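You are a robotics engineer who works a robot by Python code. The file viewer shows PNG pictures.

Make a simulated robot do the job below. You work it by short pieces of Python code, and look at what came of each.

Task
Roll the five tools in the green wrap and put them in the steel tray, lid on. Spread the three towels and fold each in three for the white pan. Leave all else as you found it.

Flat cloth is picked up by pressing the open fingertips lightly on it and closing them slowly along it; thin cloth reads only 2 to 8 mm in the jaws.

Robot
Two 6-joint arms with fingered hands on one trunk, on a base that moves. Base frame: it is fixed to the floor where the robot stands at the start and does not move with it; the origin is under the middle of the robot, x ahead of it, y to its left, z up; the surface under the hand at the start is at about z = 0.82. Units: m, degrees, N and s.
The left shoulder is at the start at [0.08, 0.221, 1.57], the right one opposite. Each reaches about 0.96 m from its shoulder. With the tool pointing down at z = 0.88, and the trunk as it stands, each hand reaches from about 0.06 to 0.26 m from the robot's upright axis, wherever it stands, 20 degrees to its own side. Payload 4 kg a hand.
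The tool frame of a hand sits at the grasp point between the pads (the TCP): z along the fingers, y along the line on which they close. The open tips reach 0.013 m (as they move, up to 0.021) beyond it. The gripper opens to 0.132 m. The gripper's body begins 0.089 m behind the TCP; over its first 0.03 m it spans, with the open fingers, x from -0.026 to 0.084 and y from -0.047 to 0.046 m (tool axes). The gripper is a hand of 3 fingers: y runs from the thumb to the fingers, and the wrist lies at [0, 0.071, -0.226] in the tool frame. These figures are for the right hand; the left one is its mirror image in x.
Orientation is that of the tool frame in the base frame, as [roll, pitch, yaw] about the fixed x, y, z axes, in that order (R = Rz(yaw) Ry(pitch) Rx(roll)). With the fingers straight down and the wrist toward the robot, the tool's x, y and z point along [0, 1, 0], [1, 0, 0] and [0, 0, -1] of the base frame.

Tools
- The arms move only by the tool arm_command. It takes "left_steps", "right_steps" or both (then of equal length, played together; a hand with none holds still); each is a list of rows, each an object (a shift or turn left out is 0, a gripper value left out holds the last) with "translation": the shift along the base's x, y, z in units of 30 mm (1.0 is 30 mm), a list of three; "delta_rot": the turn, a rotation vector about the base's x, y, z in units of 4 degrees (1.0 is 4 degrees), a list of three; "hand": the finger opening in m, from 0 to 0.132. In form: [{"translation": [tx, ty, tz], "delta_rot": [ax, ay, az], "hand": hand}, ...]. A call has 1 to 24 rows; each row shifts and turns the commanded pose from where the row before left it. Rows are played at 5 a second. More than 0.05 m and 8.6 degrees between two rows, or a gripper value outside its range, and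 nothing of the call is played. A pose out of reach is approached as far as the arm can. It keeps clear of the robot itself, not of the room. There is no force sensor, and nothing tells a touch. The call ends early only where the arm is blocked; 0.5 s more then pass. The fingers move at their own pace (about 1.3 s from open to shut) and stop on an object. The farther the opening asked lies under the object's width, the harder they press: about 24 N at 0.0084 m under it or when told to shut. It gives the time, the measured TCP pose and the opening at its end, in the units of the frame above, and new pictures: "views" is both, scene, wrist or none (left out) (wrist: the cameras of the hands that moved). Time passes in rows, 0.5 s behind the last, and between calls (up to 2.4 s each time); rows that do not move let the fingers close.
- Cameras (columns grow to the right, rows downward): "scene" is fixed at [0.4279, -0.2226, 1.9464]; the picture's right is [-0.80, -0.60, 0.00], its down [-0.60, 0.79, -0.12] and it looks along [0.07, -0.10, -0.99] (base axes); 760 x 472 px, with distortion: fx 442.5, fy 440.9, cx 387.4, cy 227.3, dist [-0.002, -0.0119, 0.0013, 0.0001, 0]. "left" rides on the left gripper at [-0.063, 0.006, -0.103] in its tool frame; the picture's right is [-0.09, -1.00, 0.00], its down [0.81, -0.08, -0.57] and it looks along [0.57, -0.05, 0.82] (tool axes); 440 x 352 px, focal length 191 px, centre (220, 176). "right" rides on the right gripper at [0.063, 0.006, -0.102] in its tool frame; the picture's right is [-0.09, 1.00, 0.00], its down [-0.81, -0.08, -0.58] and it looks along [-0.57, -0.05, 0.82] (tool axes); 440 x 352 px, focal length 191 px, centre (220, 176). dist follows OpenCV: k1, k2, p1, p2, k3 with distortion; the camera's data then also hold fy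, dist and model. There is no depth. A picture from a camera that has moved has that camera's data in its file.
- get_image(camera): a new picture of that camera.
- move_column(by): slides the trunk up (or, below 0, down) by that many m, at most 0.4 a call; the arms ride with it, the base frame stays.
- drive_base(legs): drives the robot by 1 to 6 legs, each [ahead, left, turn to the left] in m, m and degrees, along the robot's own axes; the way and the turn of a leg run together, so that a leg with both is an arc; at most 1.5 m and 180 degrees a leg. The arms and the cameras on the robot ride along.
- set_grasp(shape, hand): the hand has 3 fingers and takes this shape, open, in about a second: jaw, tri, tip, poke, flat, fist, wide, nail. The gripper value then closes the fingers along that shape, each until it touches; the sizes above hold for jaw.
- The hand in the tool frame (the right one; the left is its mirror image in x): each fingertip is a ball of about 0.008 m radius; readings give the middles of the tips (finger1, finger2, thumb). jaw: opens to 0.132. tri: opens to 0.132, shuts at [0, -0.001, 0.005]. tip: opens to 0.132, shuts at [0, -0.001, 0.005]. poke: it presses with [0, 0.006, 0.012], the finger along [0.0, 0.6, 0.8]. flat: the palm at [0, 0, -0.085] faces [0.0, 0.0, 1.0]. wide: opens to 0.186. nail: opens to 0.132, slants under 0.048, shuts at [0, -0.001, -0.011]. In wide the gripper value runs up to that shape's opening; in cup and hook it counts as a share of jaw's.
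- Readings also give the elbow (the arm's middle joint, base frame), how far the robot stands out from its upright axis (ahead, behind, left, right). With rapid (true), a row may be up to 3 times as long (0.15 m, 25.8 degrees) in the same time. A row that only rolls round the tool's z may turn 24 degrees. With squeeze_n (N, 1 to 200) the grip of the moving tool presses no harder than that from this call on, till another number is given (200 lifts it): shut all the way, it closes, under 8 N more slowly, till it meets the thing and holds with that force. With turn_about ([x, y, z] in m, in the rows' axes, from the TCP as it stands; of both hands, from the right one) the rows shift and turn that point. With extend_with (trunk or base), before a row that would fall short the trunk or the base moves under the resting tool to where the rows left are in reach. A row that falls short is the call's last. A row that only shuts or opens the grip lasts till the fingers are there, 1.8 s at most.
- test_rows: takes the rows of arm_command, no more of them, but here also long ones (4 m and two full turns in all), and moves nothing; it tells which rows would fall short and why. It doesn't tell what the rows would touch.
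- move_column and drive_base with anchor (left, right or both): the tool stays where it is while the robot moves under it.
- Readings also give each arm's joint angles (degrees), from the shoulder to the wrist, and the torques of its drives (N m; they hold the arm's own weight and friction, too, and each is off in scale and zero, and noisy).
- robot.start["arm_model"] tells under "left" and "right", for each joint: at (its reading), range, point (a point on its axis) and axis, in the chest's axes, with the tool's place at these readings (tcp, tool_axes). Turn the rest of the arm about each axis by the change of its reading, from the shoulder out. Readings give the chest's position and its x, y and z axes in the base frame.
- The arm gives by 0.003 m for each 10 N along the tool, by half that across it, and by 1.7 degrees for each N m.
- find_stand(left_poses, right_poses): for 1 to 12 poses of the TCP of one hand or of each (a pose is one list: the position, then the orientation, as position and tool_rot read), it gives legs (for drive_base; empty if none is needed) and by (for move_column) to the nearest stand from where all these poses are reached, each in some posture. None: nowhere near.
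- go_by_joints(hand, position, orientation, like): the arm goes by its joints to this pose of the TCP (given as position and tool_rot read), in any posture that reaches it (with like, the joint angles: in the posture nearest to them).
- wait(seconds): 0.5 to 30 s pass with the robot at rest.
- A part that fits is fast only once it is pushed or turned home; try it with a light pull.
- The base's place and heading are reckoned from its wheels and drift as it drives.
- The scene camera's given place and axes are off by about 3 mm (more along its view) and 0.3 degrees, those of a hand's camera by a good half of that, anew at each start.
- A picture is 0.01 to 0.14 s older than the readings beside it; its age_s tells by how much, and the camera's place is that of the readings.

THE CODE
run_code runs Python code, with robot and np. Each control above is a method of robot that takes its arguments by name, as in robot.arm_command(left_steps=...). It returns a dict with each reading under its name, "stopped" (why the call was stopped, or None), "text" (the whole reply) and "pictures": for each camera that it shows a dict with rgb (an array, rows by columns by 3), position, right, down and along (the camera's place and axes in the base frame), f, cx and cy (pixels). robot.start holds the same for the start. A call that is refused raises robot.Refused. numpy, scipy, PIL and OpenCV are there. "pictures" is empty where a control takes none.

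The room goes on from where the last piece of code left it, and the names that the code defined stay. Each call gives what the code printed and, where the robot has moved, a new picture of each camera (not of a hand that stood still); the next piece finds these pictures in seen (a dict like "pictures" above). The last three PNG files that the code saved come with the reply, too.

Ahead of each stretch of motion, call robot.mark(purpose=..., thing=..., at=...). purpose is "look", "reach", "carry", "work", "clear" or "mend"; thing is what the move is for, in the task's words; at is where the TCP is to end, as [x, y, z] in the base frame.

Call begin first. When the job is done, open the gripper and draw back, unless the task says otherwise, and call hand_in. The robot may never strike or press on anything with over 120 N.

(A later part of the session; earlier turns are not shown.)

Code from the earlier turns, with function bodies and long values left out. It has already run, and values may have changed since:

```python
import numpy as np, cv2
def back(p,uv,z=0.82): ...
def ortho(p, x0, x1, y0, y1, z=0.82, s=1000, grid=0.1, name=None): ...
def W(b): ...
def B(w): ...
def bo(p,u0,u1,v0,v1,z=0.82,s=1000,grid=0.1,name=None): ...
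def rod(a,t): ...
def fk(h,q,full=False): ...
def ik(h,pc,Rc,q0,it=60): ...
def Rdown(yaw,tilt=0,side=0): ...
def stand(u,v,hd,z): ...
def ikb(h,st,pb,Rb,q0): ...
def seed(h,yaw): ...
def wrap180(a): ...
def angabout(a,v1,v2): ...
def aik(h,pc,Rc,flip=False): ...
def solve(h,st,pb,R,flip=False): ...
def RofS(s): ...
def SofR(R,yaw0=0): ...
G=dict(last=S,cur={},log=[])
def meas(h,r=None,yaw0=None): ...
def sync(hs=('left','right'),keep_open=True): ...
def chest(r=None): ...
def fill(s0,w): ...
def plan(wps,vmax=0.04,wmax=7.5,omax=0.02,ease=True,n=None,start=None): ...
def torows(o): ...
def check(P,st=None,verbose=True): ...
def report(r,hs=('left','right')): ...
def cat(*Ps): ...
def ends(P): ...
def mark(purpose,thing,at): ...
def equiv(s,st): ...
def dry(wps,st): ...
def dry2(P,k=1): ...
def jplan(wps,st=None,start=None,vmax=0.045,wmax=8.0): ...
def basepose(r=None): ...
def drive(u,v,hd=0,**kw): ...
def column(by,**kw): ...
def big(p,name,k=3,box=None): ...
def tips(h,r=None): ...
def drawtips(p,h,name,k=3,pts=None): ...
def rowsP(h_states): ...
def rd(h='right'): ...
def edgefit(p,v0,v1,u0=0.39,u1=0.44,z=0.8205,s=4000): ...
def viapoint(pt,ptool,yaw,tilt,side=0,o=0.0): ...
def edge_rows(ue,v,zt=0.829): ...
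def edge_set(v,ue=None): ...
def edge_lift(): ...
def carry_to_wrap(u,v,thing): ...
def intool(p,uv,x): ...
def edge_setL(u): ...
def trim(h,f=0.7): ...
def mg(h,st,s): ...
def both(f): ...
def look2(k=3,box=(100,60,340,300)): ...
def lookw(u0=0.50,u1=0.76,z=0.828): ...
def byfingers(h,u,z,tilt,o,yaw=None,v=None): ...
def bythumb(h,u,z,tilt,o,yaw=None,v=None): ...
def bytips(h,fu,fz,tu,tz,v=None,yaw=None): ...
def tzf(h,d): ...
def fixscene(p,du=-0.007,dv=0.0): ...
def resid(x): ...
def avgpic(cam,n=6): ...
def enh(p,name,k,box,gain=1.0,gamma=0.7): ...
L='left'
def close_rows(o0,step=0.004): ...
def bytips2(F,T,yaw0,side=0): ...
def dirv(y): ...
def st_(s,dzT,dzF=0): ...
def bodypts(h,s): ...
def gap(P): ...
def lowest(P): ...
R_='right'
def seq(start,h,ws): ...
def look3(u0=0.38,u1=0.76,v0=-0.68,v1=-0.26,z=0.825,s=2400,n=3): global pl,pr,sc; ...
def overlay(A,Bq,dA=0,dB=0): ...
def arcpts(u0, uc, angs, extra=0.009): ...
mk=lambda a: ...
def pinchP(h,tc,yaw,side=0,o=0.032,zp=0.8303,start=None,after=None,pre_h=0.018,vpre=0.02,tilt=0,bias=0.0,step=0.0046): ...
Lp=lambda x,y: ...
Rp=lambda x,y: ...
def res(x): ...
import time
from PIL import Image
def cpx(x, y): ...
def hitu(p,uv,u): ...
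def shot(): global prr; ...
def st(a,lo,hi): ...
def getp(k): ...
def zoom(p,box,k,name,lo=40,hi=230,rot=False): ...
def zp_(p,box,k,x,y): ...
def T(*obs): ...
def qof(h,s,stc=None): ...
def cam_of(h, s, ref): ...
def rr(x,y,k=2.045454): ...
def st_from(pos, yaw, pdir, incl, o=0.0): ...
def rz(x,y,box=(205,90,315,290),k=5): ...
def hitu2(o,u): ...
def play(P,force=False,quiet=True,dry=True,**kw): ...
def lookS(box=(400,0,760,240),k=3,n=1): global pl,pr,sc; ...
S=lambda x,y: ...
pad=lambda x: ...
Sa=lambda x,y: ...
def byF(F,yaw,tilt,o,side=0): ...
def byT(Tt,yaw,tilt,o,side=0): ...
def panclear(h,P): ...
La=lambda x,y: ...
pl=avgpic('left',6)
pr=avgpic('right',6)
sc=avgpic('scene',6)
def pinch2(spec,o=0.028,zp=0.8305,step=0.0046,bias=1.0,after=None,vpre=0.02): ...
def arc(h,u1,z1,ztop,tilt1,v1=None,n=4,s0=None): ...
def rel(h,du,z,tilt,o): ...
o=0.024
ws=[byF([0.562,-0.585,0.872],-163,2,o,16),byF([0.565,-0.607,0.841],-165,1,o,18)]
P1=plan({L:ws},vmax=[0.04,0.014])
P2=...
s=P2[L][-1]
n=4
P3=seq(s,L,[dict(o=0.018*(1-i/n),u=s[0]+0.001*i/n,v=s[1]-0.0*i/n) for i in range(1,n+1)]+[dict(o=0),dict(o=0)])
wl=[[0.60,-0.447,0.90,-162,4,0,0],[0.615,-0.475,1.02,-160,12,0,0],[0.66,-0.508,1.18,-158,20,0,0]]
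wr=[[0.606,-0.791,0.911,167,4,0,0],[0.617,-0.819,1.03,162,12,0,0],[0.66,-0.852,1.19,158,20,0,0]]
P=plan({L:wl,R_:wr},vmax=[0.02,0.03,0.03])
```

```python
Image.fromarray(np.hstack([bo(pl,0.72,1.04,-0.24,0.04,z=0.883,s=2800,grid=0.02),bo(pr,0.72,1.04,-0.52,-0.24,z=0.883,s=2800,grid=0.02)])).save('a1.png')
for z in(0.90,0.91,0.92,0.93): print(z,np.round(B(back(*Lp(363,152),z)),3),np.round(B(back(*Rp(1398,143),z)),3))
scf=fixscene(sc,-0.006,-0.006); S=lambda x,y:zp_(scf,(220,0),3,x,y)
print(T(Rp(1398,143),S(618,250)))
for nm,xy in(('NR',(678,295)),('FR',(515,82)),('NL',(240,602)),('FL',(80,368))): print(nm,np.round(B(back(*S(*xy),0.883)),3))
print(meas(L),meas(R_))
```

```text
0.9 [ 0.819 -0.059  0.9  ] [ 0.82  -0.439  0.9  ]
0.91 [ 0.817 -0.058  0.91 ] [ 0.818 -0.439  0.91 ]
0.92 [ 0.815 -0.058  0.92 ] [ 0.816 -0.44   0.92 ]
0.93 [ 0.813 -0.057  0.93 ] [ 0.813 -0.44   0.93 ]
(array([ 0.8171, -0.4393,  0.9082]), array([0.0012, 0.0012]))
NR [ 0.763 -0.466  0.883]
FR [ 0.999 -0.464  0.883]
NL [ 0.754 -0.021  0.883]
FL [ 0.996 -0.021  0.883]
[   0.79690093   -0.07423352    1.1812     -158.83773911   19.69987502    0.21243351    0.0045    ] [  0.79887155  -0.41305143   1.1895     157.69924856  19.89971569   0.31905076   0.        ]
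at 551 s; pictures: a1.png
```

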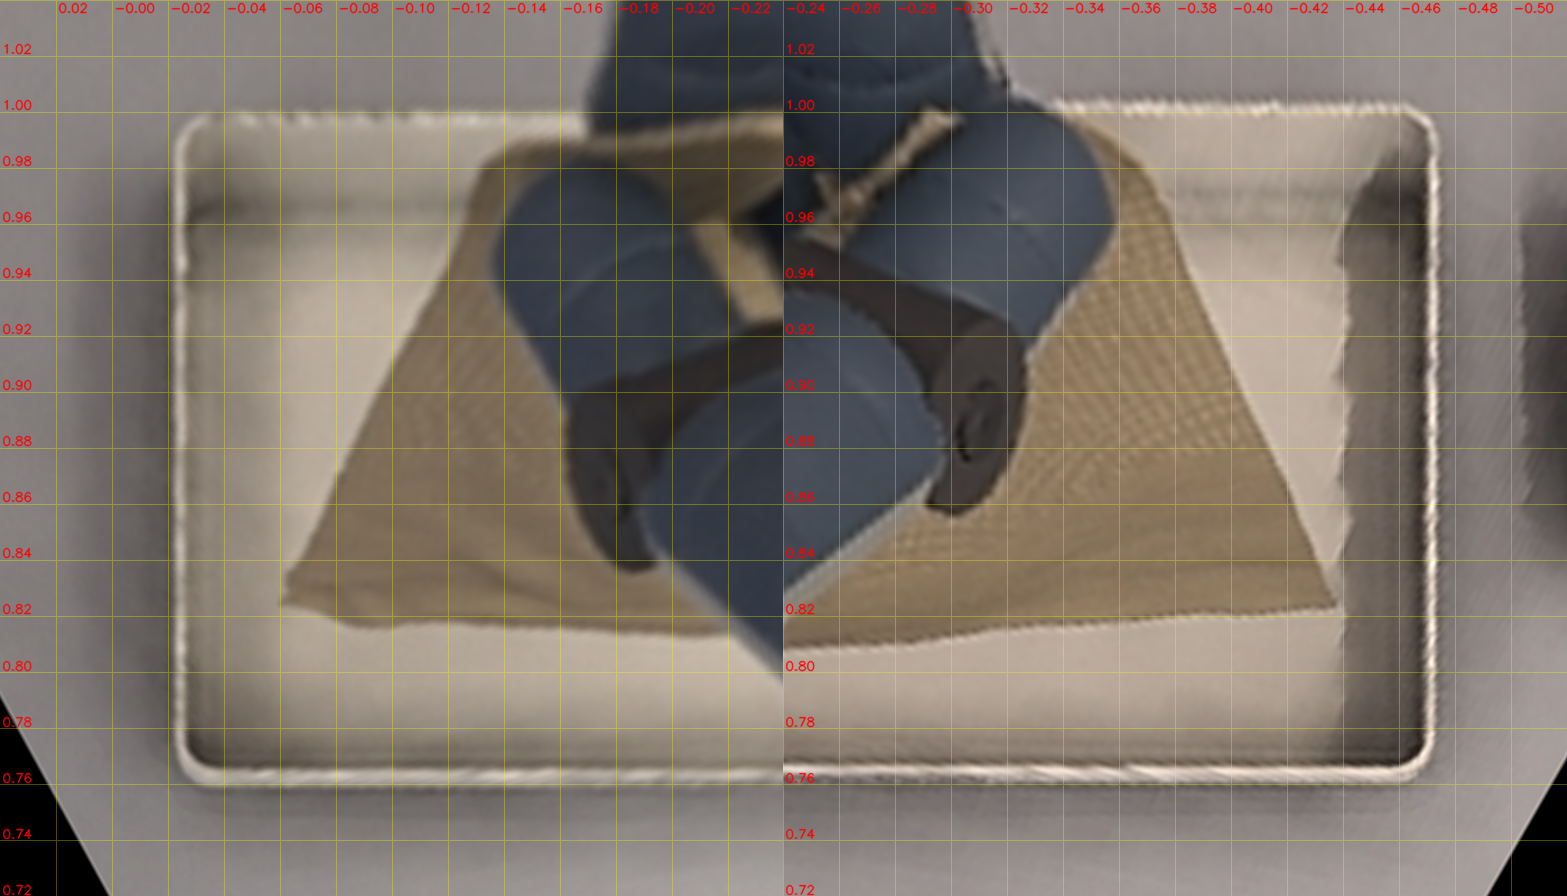

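```python
def sim(path,k,mu,model,N=9,Wd=0.278,speed=0.09,dt=0.0006,grip_ang=0.0,rec=False):
    # vectorised over parameter arrays k, mu, model ; path: list of (x,z) of the held hem
    k=np.array(k,float);M=len(k);mu=np.array(mu,float);model=np.array(model)
    l=Wd/N;path=np.array(path,float);s=np.r_[0,np.cumsum(np.linalg.norm(np.diff(path,axis=0),axis=1))]
    X=np.zeros((M,N+1,2));X[:,:,0]=path[0,0];X[:,:,1]=path[0,1]-l*np.arange(N+1);V=np.zeros_like(X)
    m=np.ones(N+1);m[-1]=0.5;g=9.81;K=(k*g*l)[:,None];pl_=np.zeros((M,N-1));ks=1.0e6
    T_=s[-1]/speed;out=[]
    for it in range(int((T_+0.5)/dt)):
        t=it*dt;h=np.array([np.interp(t*speed,s,path[:,0]),np.interp(t*speed,s,path[:,1])])
        E=X[:,1:]-X[:,:-1];Ln=np.linalg.norm(E,axis=2,keepdims=True);D=E/Ln
        dv=((V[:,1:]-V[:,:-1])*D).sum(2,keepdims=True)
        F=np.zeros_like(X);f=(ks*0.4*(Ln-l)+200*dv)*D;F[:,:-1]+=f;F[:,1:]-=f
        ang=np.arctan2(D[...,1],D[...,0]);th=(np.diff(ang,axis=1)+np.pi)%(2*np.pi)-np.pi
        el=th-pl_;pl_+=np.where((model==1)[:,None],el-np.clip(el,-0.7,0.7),0)
        tq=np.where((model==0)[:,None],K*np.sin(th),K*(th-pl_))
        Nn=np.stack([-D[...,1],D[...,0]],-1)/Ln
        F[:,2:]-=tq[...,None]*Nn[:,1:];F[:,1:-1]+=tq[...,None]*(Nn[:,1:]+Nn[:,:-1]);F[:,:-2]-=tq[...,None]*Nn[:,:-1]
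        F[...,1]-=g*m;F-=3.0*V*m[:,None]
        V+=F/m[:,None]*dt
        pen=(X[...,1]+V[...,1]*dt<0);dvn=np.where(pen,-X[...,1]/dt-V[...,1],0);V[...,1]+=dvn
        V[...,0]-=np.sign(V[...,0])*np.minimum(abs(V[...,0]),mu[:,None]*dvn)
        V[:,0]=(h-X[:,0])/dt;X+=V*dt
        if rec and it%int(0.25/dt)==0: out.append(X.copy())
    return (X,out) if rec else X
import itertools
par=np.array(list(itertools.product([0.3,0.7,1.4],[0.3,0.6],[0,1])))
def desc(x):
    d=np.sign(np.diff(x[::-1,0])); runs=[len(list(g)) for _,g in itertools.groupby(d)]
    return '%s h%.0f x0 %.0f'%(''.join(map(str,runs)),x[3:,1].max()*1000,x[-1,0]*1000)
w=0.0927;Wd=0.278
t0=time.time()
def zpath(a1,h1,a2,h2,ue=w-0.015,ze=0.025): return [(-0.015,Wd+0.02),(0,Wd),(a1,Wd-w+h1),(a2,Wd-2*w+h2),((a2+ue)/2+0.012,(Wd-2*w+h2+ze)/2+0.012),(ue,ze)]
for args in[(w,0,0,0),(w+0.01,0,0,0),(w,-0.015,-0.01,-0.015),(w,0.01,0,0.01)]:
    X=sim(zpath(*args),par[:,0],par[:,1],par[:,2]); print(args,[desc(x) for x in X],round(time.time()-t0,1))
```

```text
(0.0927, 0, 0, 0) ['432 h0 x0 -17', '432 h0 x0 -14', '432 h0 x0 -15', '432 h0 x0 -14', '432 h0 x0 -9', '432 h0 x0 -10', '432 h0 x0 -14', '432 h0 x0 -14', '432 h0 x0 -10', '432 h1 x0 -10', '432 h0 x0 -9', '432 h0 x0 -8'] 3.3
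(0.1027, 0, 0, 0) ['432 h0 x0 -8', '432 h0 x0 -16', '432 h0 x0 -14', '432 h0 x0 -11', '432 h0 x0 -8', '432 h0 x0 -9', '432 h0 x0 -14', '432 h0 x0 -14', '432 h0 x0 -9', '432 h1 x0 -10', '432 h0 x0 -9', '432 h0 x0 -9'] 5.7
(0.0927, -0.015, -0.01, -0.015) ['432 h0 x0 -7', '432 h0 x0 -8', '432 h0 x0 -15', '432 h0 x0 -14', '432 h0 x0 -20', '432 h0 x0 -9', '432 h0 x0 -18', '432 h0 x0 -14', '432 h0 x0 -19', '432 h0 x0 -10', '432 h0 x0 -13', '432 h0 x0 -8'] 7.5
(0.0927, 0.01, 0, 0.01) ['432 h0 x0 -26', '432 h0 x0 -27', '432 h0 x0 -15', '432 h0 x0 -12', '432 h0 x0 -22', '432 h0 x0 -20', '432 h0 x0 -15', '432 h0 x0 -14', '432 h0 x0 -19', '432 h1 x0 -10', '432 h0 x0 -10', '432 h1 x0 -9'] 9.5
at 551 s; pictures: none, as the robot has not moved
```

```python
def simv(paths,k,mu,model,N=9,Wd=0.278,speed=0.09,dt=0.0006,tend=0.5):
    k=np.array(k,float);M=len(k);mu=np.array(mu,float);model=np.array(model);l=Wd/N
    S=[np.r_[0,np.cumsum(np.linalg.norm(np.diff(np.array(p),axis=0),axis=1))] for p in paths]
    T_=max(s[-1] for s in S)/speed+tend;tt=np.arange(0,T_+0.02,0.01)
    H=np.array([np.stack([np.interp(tt*speed,s,np.array(p)[:,j]) for j in(0,1)],1) for p,s in zip(paths,S)])
    X=np.zeros((M,N+1,2));X[:,:,0]=H[:,0,0][:,None];X[:,:,1]=H[:,0,1][:,None]-l*np.arange(N+1);V=np.zeros_like(X)
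    m=np.ones(N+1);m[-1]=0.5;g=9.81;K=(k*g*l)[:,None];pl_=np.zeros((M,N-1))
    for it in range(int(T_/dt)):
        t=it*dt/0.01;i=int(t);h=H[:,i]+(H[:,i+1]-H[:,i])*(t-i)
        E=X[:,1:]-X[:,:-1];Ln=np.sqrt((E*E).sum(2,keepdims=True));D=E/Ln
        dv=((V[:,1:]-V[:,:-1])*D).sum(2,keepdims=True)
        F=np.zeros_like(X);f=(4e5*(Ln-l)+200*dv)*D;F[:,:-1]+=f;F[:,1:]-=f
        ang=np.arctan2(D[...,1],D[...,0]);th=(np.diff(ang,axis=1)+np.pi)%(2*np.pi)-np.pi
        el=th-pl_;pl_+=np.where((model==1)[:,None],el-np.clip(el,-0.7,0.7),0)
        tq=np.where((model==0)[:,None],K*np.sin(th),K*(th-pl_))
        Nn=np.stack([-D[...,1],D[...,0]],-1)/Ln
        F[:,2:]-=tq[...,None]*Nn[:,1:];F[:,1:-1]+=tq[...,None]*(Nn[:,1:]+Nn[:,:-1]);F[:,:-2]-=tq[...,None]*Nn[:,:-1]
        F[...,1]-=g*m;F-=3.0*V*m[:,None]
        V+=F/m[:,None]*dt
        dvn=np.maximum(0,-X[...,1]/dt-V[...,1]);V[...,1]+=dvn
        V[...,0]-=np.sign(V[...,0])*np.minimum(abs(V[...,0]),mu[:,None]*dvn)
        V[:,0]=(h-X[:,0])/dt;X+=V*dt
    return X
def runs(x): return ''.join(str(len(list(g))) for _,g in itertools.groupby(np.sign(np.diff(x[::-1,0]))))
grid=list(itertools.product([0.055,0.07,0.085],[0.005,0.02,0.035],[-0.015,-0.035,-0.055],[-0.01,0.005,0.02]))
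paths=[zpath(*a,ue=w-0.025) for a in grid for _ in par]; pp=np.tile(par,(len(grid),1))
t0=time.time();X=simv(paths,pp[:,0],pp[:,1],pp[:,2]);print(time.time()-t0)
X=X.reshape(len(grid),len(par),10,2)
for a,x in zip(grid,X):
    r=[runs(y) for y in x]
    if r.count('333')>=9: print(a,r.count('333'),'x0 %.0f+-%.0f'%(x[:,-1,0].mean()*1000,x[:,-1,0].std()*1000),set(r))
```

```text
25.11208200454712
(0.055, 0.005, -0.035, -0.01) 9 x0 -19+-13 {'333', '342', '432'}
(0.055, 0.005, -0.035, 0.005) 11 x0 -15+-3 {'333', '432'}
(0.055, 0.005, -0.035, 0.02) 12 x0 -15+-3 {'333'}
(0.055, 0.005, -0.055, -0.01) 12 x0 -15+-3 {'333'}
(0.055, 0.005, -0.055, 0.005) 12 x0 -15+-3 {'333'}
(0.055, 0.005, -0.055, 0.02) 12 x0 -16+-3 {'333'}
(0.055, 0.02, -0.015, 0.005) 9 x0 -17+-10 {'333', '432'}
(0.055, 0.02, -0.015, 0.02) 10 x0 -15+-3 {'333', '432'}
(0.055, 0.02, -0.035, -0.01) 11 x0 -17+-11 {'333', '432'}
(0.055, 0.02, -0.035, 0.005) 11 x0 -13+-3 {'333', '432'}
(0.055, 0.02, -0.035, 0.02) 12 x0 -15+-3 {'333'}
(0.055, 0.02, -0.055, -0.01) 12 x0 -14+-3 {'333'}
(0.055, 0.02, -0.055, 0.005) 12 x0 -14+-3 {'333'}
(0.055, 0.02, -0.055, 0.02) 12 x0 -16+-3 {'333'}
(0.055, 0.035, -0.015, 0.005) 10 x0 -16+-6 {'333', '432'}
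(0.055, 0.035, -0.015, 0.02) 10 x0 -15+-3 {'333', '432'}
(0.055, 0.035, -0.035, -0.01) 11 x0 -14+-3 {'333', '432'}
(0.055, 0.035, -0.035, 0.005) 12 x0 -13+-2 {'333'}
(0.055, 0.035, -0.035, 0.02) 12 x0 -13+-3 {'333'}
(0.055, 0.035, -0.055, -0.01) 12 x0 -13+-3 {'333'}
(0.055, 0.035, -0.055, 0.005) 12 x0 -13+-3 {'333'}
(0.055, 0.035, -0.055, 0.02) 12 x0 -16+-3 {'333'}
(0.07, 0.005, -0.035, 0.005) 12 x0 -14+-3 {'333'}
(0.07, 0.005, -0.035, 0.02) 12 x0 -16+-3 {'333'}
(0.07, 0.005, -0.055, -0.01) 12 x0 -15+-3 {'333'}
(0.07, 0.005, -0.055, 0.005) 12 x0 -16+-3 {'333'}
(0.07, 0.005, -0.055, 0.02) 12 x0 -18+-3 {'333'}
(0.07, 0.02, -0.035, -0.01) 9 x0 -19+-14 {'333', '432'}
(0.07, 0.02, -0.035, 0.005) 12 x0 -13+-3 {'333'}
(0.07, 0.02, -0.035, 0.02) 12 x0 -15+-3 {'333'}
(0.07, 0.02, -0.055, -0.01) 12 x0 -14+-3 {'333'}
(0.07, 0.02, -0.055, 0.005) 12 x0 -15+-3 {'333'}
(0.07, 0.02, -0.055, 0.02) 12 x0 -17+-3 {'333'}
(0.07, 0.035, -0.035, -0.01) 10 x0 -12+-2 {'333', '432'}
(0.07, 0.035, -0.035, 0.005) 12 x0 -13+-2 {'333'}
(0.07, 0.035, -0.035, 0.02) 12 x0 -14+-2 {'333'}
(0.07, 0.035, -0.055, -0.01) 12 x0 -13+-2 {'333'}
(0.07, 0.035, -0.055, 0.005) 12 x0 -14+-2 {'333'}
(0.07, 0.035, -0.055, 0.02) 12 x0 -16+-3 {'333'}
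(0.085, 0.005, -0.035, 0.005) 12 x0 -13+-3 {'333'}
(0.085, 0.005, -0.035, 0.02) 12 x0 -16+-3 {'333'}
(0.085, 0.005, -0.055, -0.01) 12 x0 -14+-3 {'333'}
(0.085, 0.005, -0.055, 0.005) 12 x0 -16+-3 {'333'}
(0.085, 0.005, -0.055, 0.02) 12 x0 -18+-2 {'333'}
(0.085, 0.02, -0.035, 0.005) 12 x0 -13+-2 {'333'}
(0.085, 0.02, -0.035, 0.02) 12 x0 -15+-3 {'333'}
(0.085, 0.02, -0.055, -0.01) 12 x0 -13+-2 {'333'}
(0.085, 0.02, -0.055, 0.005) 12 x0 -15+-3 {'333'}
(0.085, 0.02, -0.055, 0.02) 12 x0 -17+-2 {'333'}
(0.085, 0.035, -0.035, -0.01) 9 x0 -20+-15 {'333', '432'}
(0.085, 0.035, -0.035, 0.005) 12 x0 -13+-2 {'333'}
(0.085, 0.035, -0.035, 0.02) 12 x0 -15+-3 {'333'}
(0.085, 0.035, -0.055, -0.01) 12 x0 -14+-2 {'333'}
(0.085, 0.035, -0.055, 0.005) 12 x0 -14+-2 {'333'}
(0.085, 0.035, -0.055, 0.02) 12 x0 -17+-2 {'333'}
at 551 s; pictures: none, as the robot has not moved
```

```python
xh=0.835; zf=0.825
def ZW(pts,vL,vR,dzL,dzR,yL=-160,yR=160):
    return {L:[[u,vL,zf+zh+dzL,yL,t,0,0] for u,zh,t in pts],R_:[[u,vR,zf+zh+dzR,yR,t,0,0] for u,zh,t in pts]}
vL,vR=-0.0735,-0.414
P=plan(ZW([(xh-0.004,0.315,12),(xh+0.012,0.278,8),(xh+0.047,0.242,8),(xh+0.083,0.205,8)],vL,vR,-0.005,0.003),vmax=[0.018,0.016,0.016,0.016]); print(check(P))
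mark('work','tan towel',[xh+0.083,vR,zf+0.208])
play(P)
lookS((220,0,540,220),3)
```

```text
left rows 14 margin 14 at 0 max joint step 4 end q [-9, 27, 84, -23, -69, -150]
right rows 14 margin 13 at 2 max joint step 4 end q [-9, 27, 84, -22, -69, -151]
13.235465576148016
at 554 s; pictures: scene, right, left, lr.png, a.png
```

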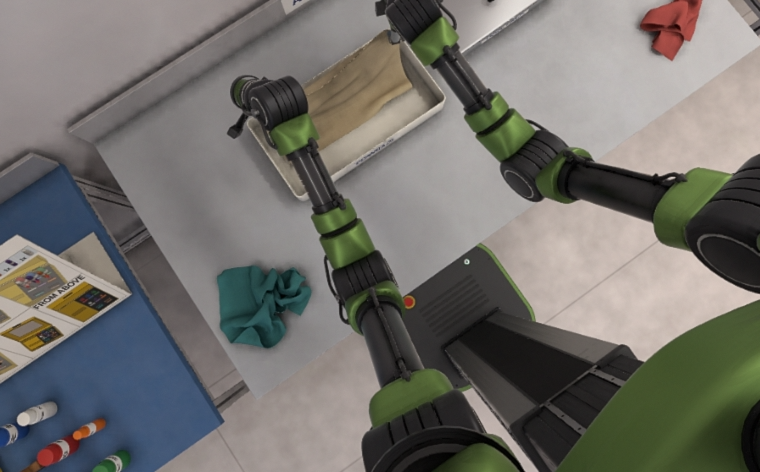

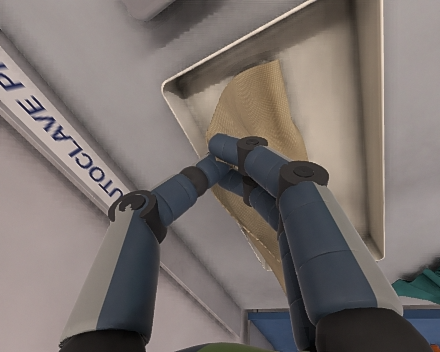

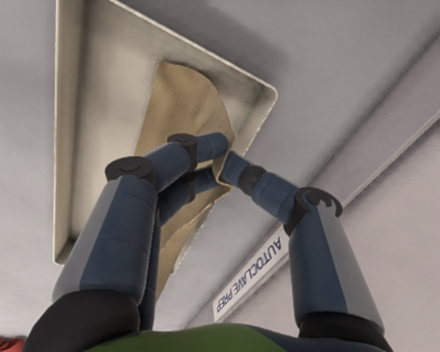

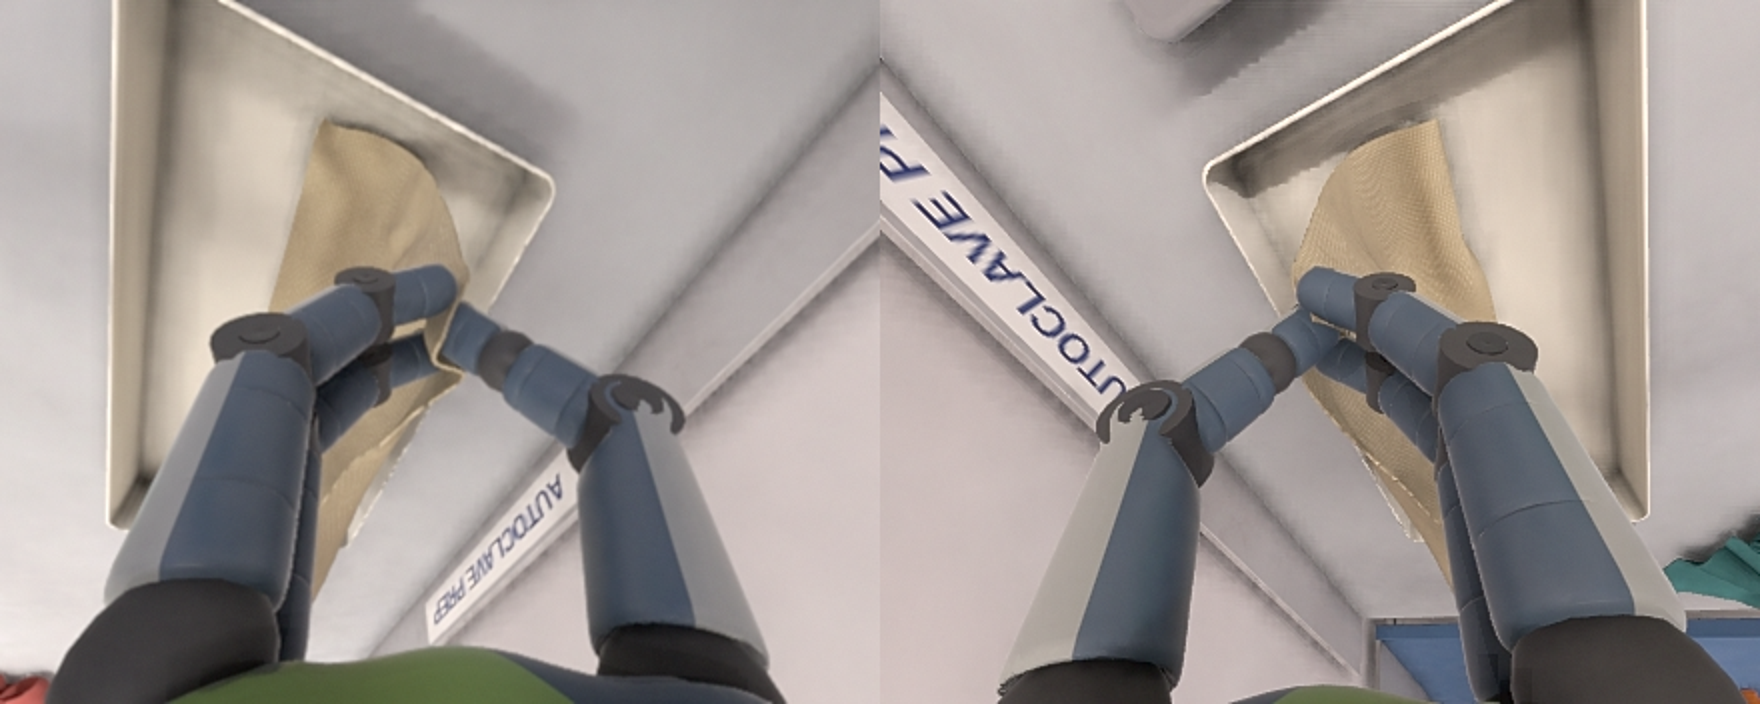

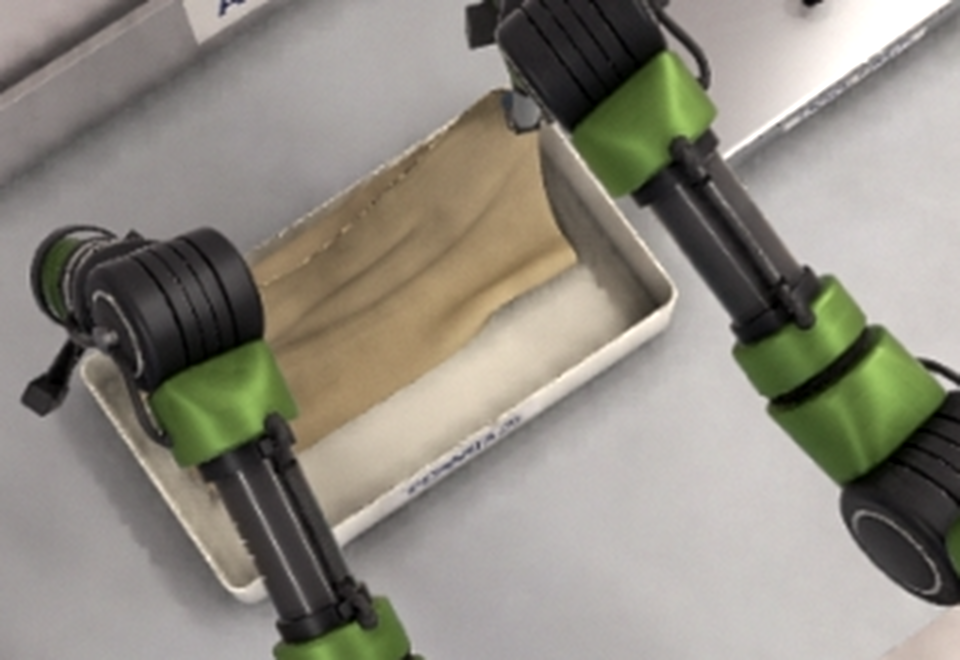

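```python
pl=avgpic('left',4);pr=avgpic('right',4);sc=avgpic('scene',6)
scf=fixscene(sc,-0.003,-0.008)
Image.fromarray(st(bo(scf,0.74,1.04,-0.50,0.0,z=0.826,s=3000,grid=0.02),40,220)).save('a1.png')
Image.fromarray(np.hstack([bo(pl,0.78,0.98,-0.24,-0.02,z=0.826,s=3600,grid=0.02),bo(pr,0.78,0.98,-0.48,-0.26,z=0.826,s=3600,grid=0.02)])).save('a2.png')
```

```text
at 554 s; pictures: a1.png, a2.png
```

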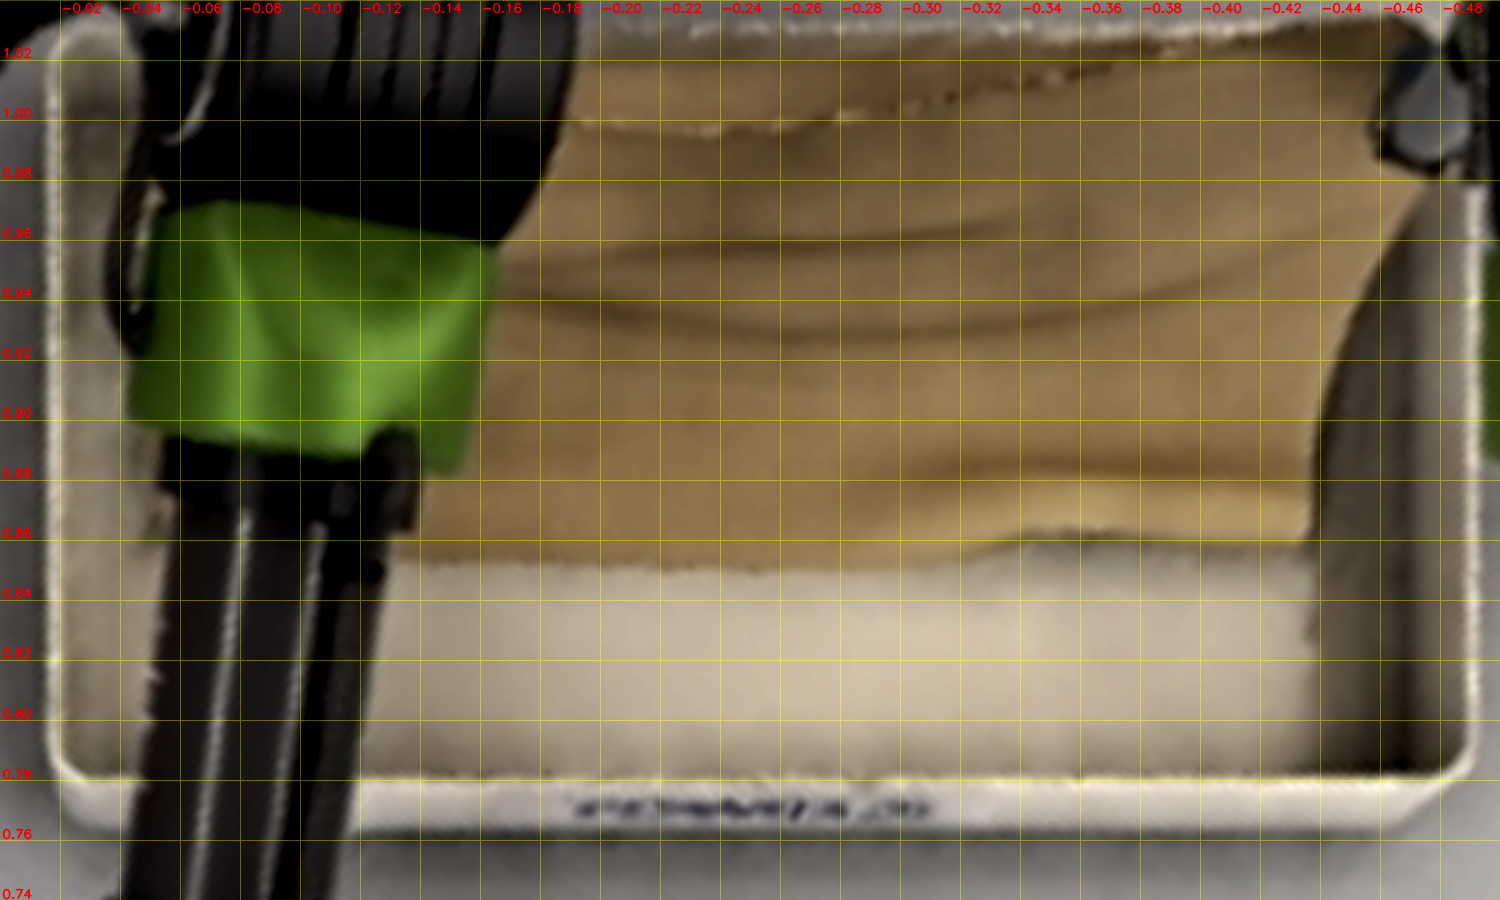

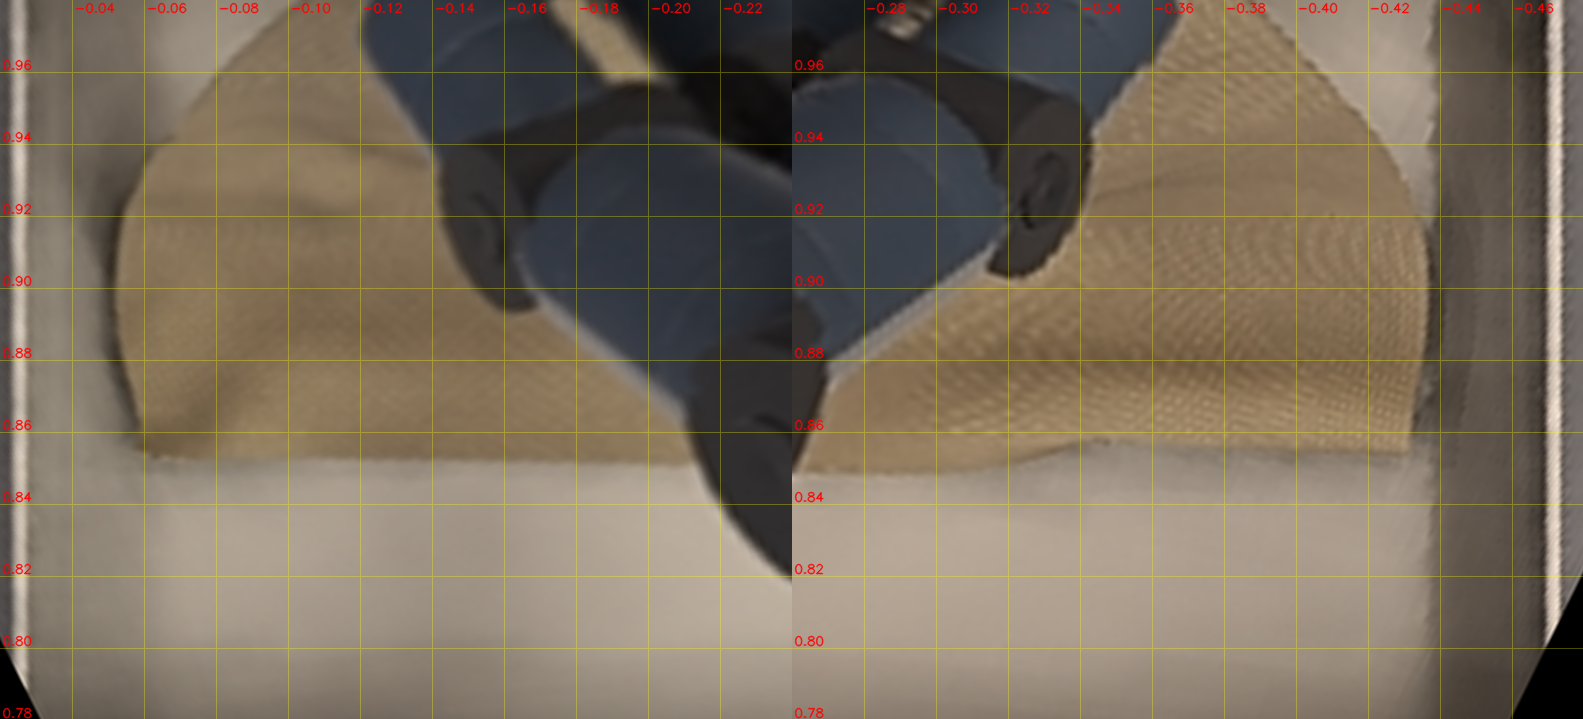

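```python
xh=0.852
P=plan(ZW([(xh+0.018,0.154,6),(xh-0.03,0.103,2)],vL,vR,-0.005,0.003),vmax=0.016); print(check(P))
mark('work','tan towel',[xh-0.03,vR,zf+0.106])
play(P)
def panlook(z=0.83,n=3):
    global pl,pr,sc
    lookS((220,0,540,220),3,n)
    Image.fromarray(np.hstack([bo(pl,0.78,1.0,-0.24,-0.02,z=z,s=3600,grid=0.02),bo(pr,0.78,1.0,-0.48,-0.26,z=z,s=3600,grid=0.02)])).save('a2.png')
panlook()
```

```text
left rows 10 margin 22 at 0 max joint step 2 end q [-10, 12, 89, -22, -65, -147]
right rows 10 margin 21 at 0 max joint step 2 end q [-10, 13, 90, -21, -66, -149]
20.838643969282856
at 557 s; pictures: scene, right, left, lr.png, a.png, a2.png
```

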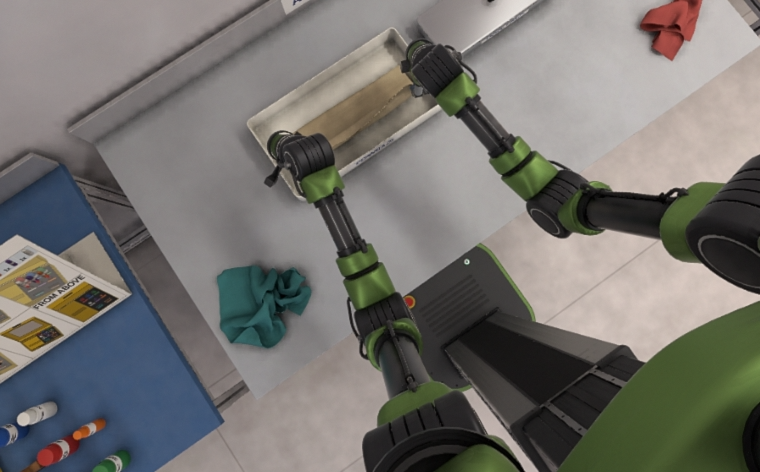

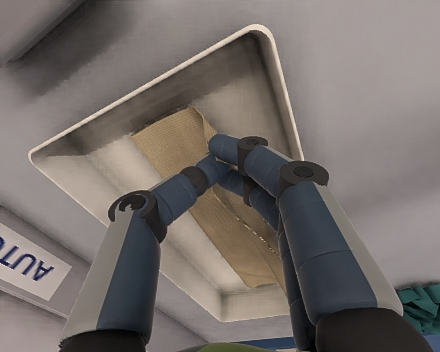

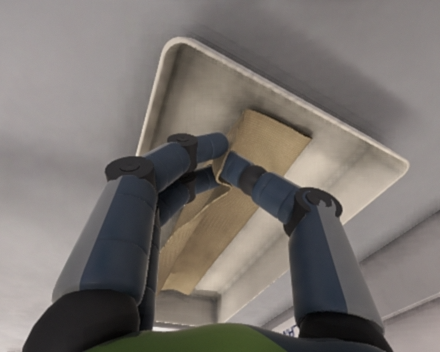

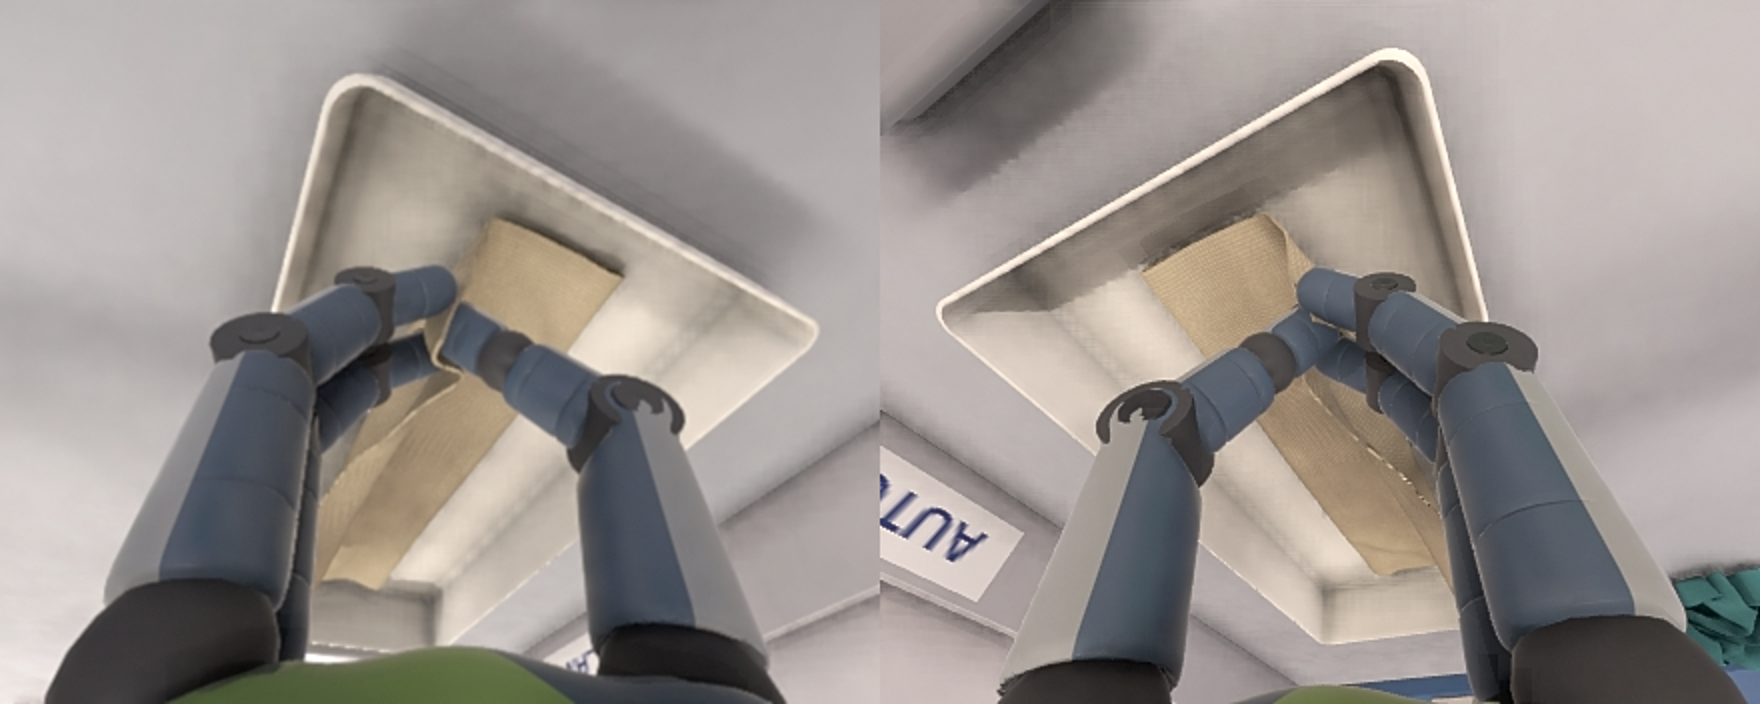

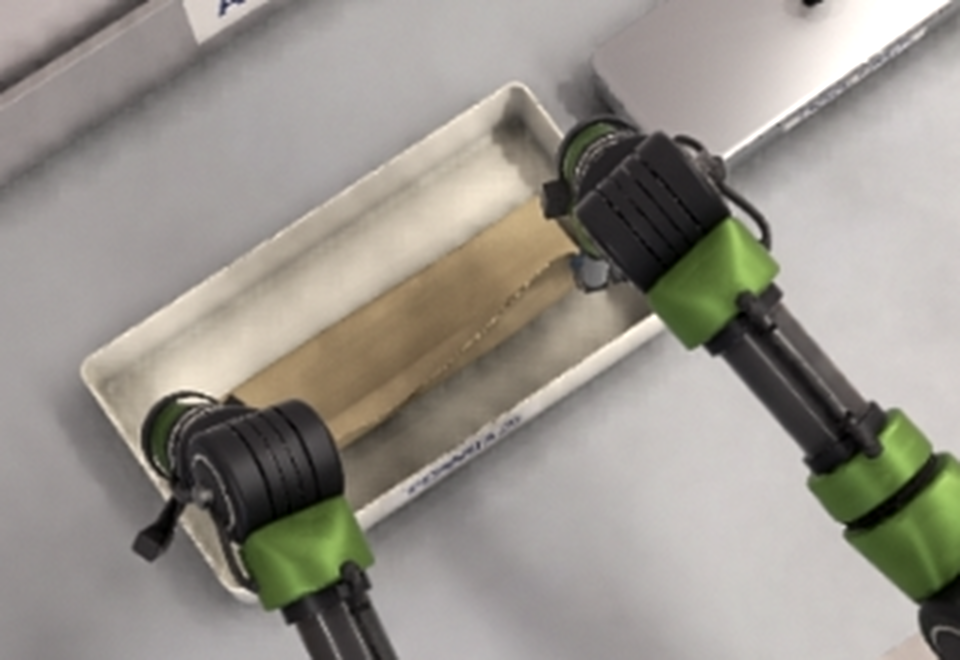

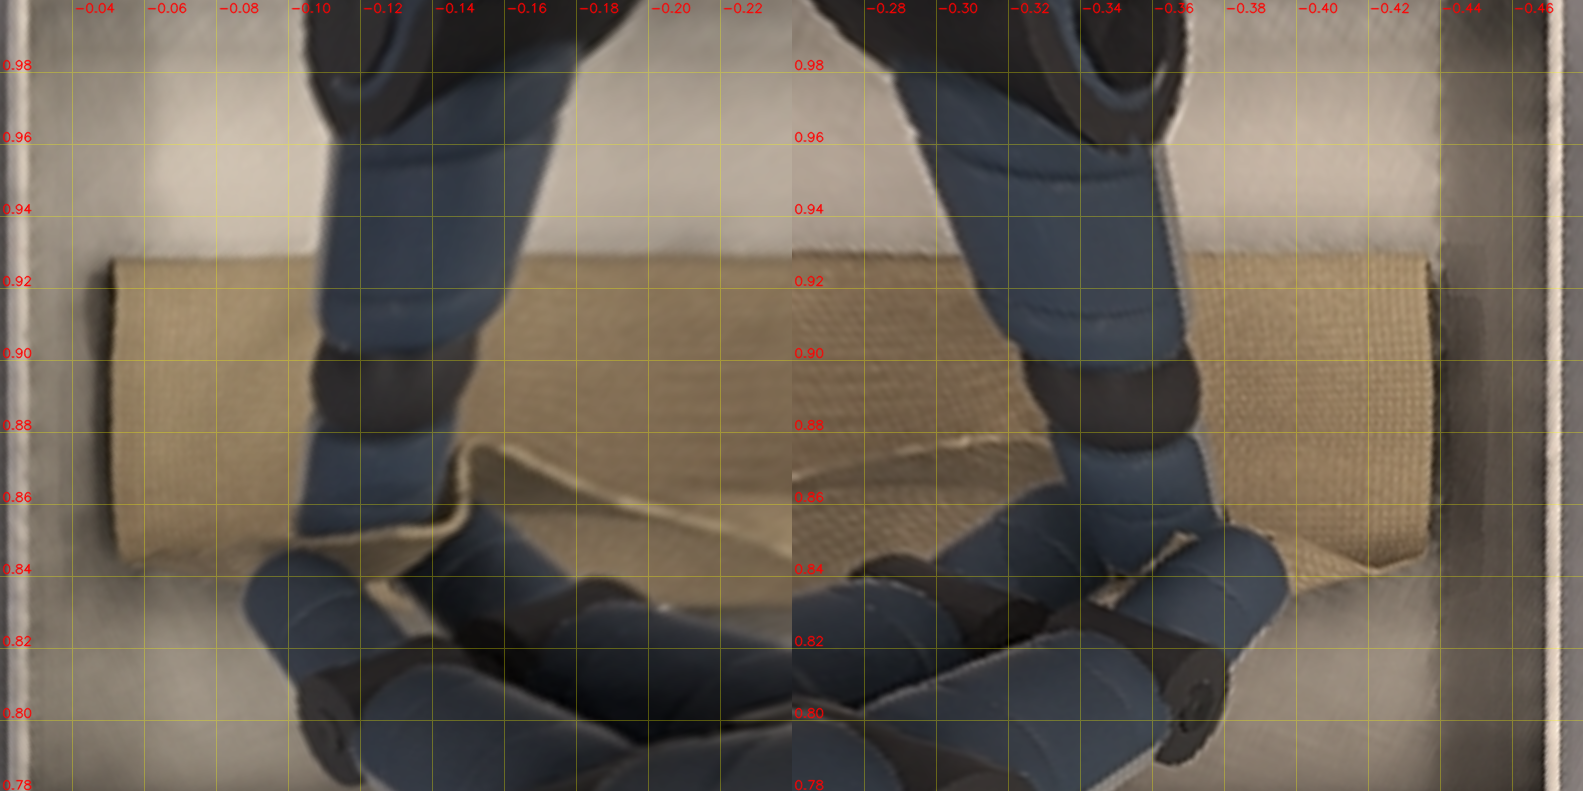

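```python
sc=avgpic('scene',10); scf=fixscene(sc,-0.003,-0.008)
Image.fromarray(st(bo(scf,0.76,0.98,-0.48,-0.02,z=0.827,s=3400,grid=0.01),40,220)).save('a1.png')
pr=avgpic('right',8); pl=avgpic('left',8)
zoom(pr,(120,85,230,160),12,'a2.png',20,200); zoom(pl,(215,95,325,170),12,'a3.png',20,200)
```

```text
at 557 s; pictures: a1.png, a2.png, a3.png
```

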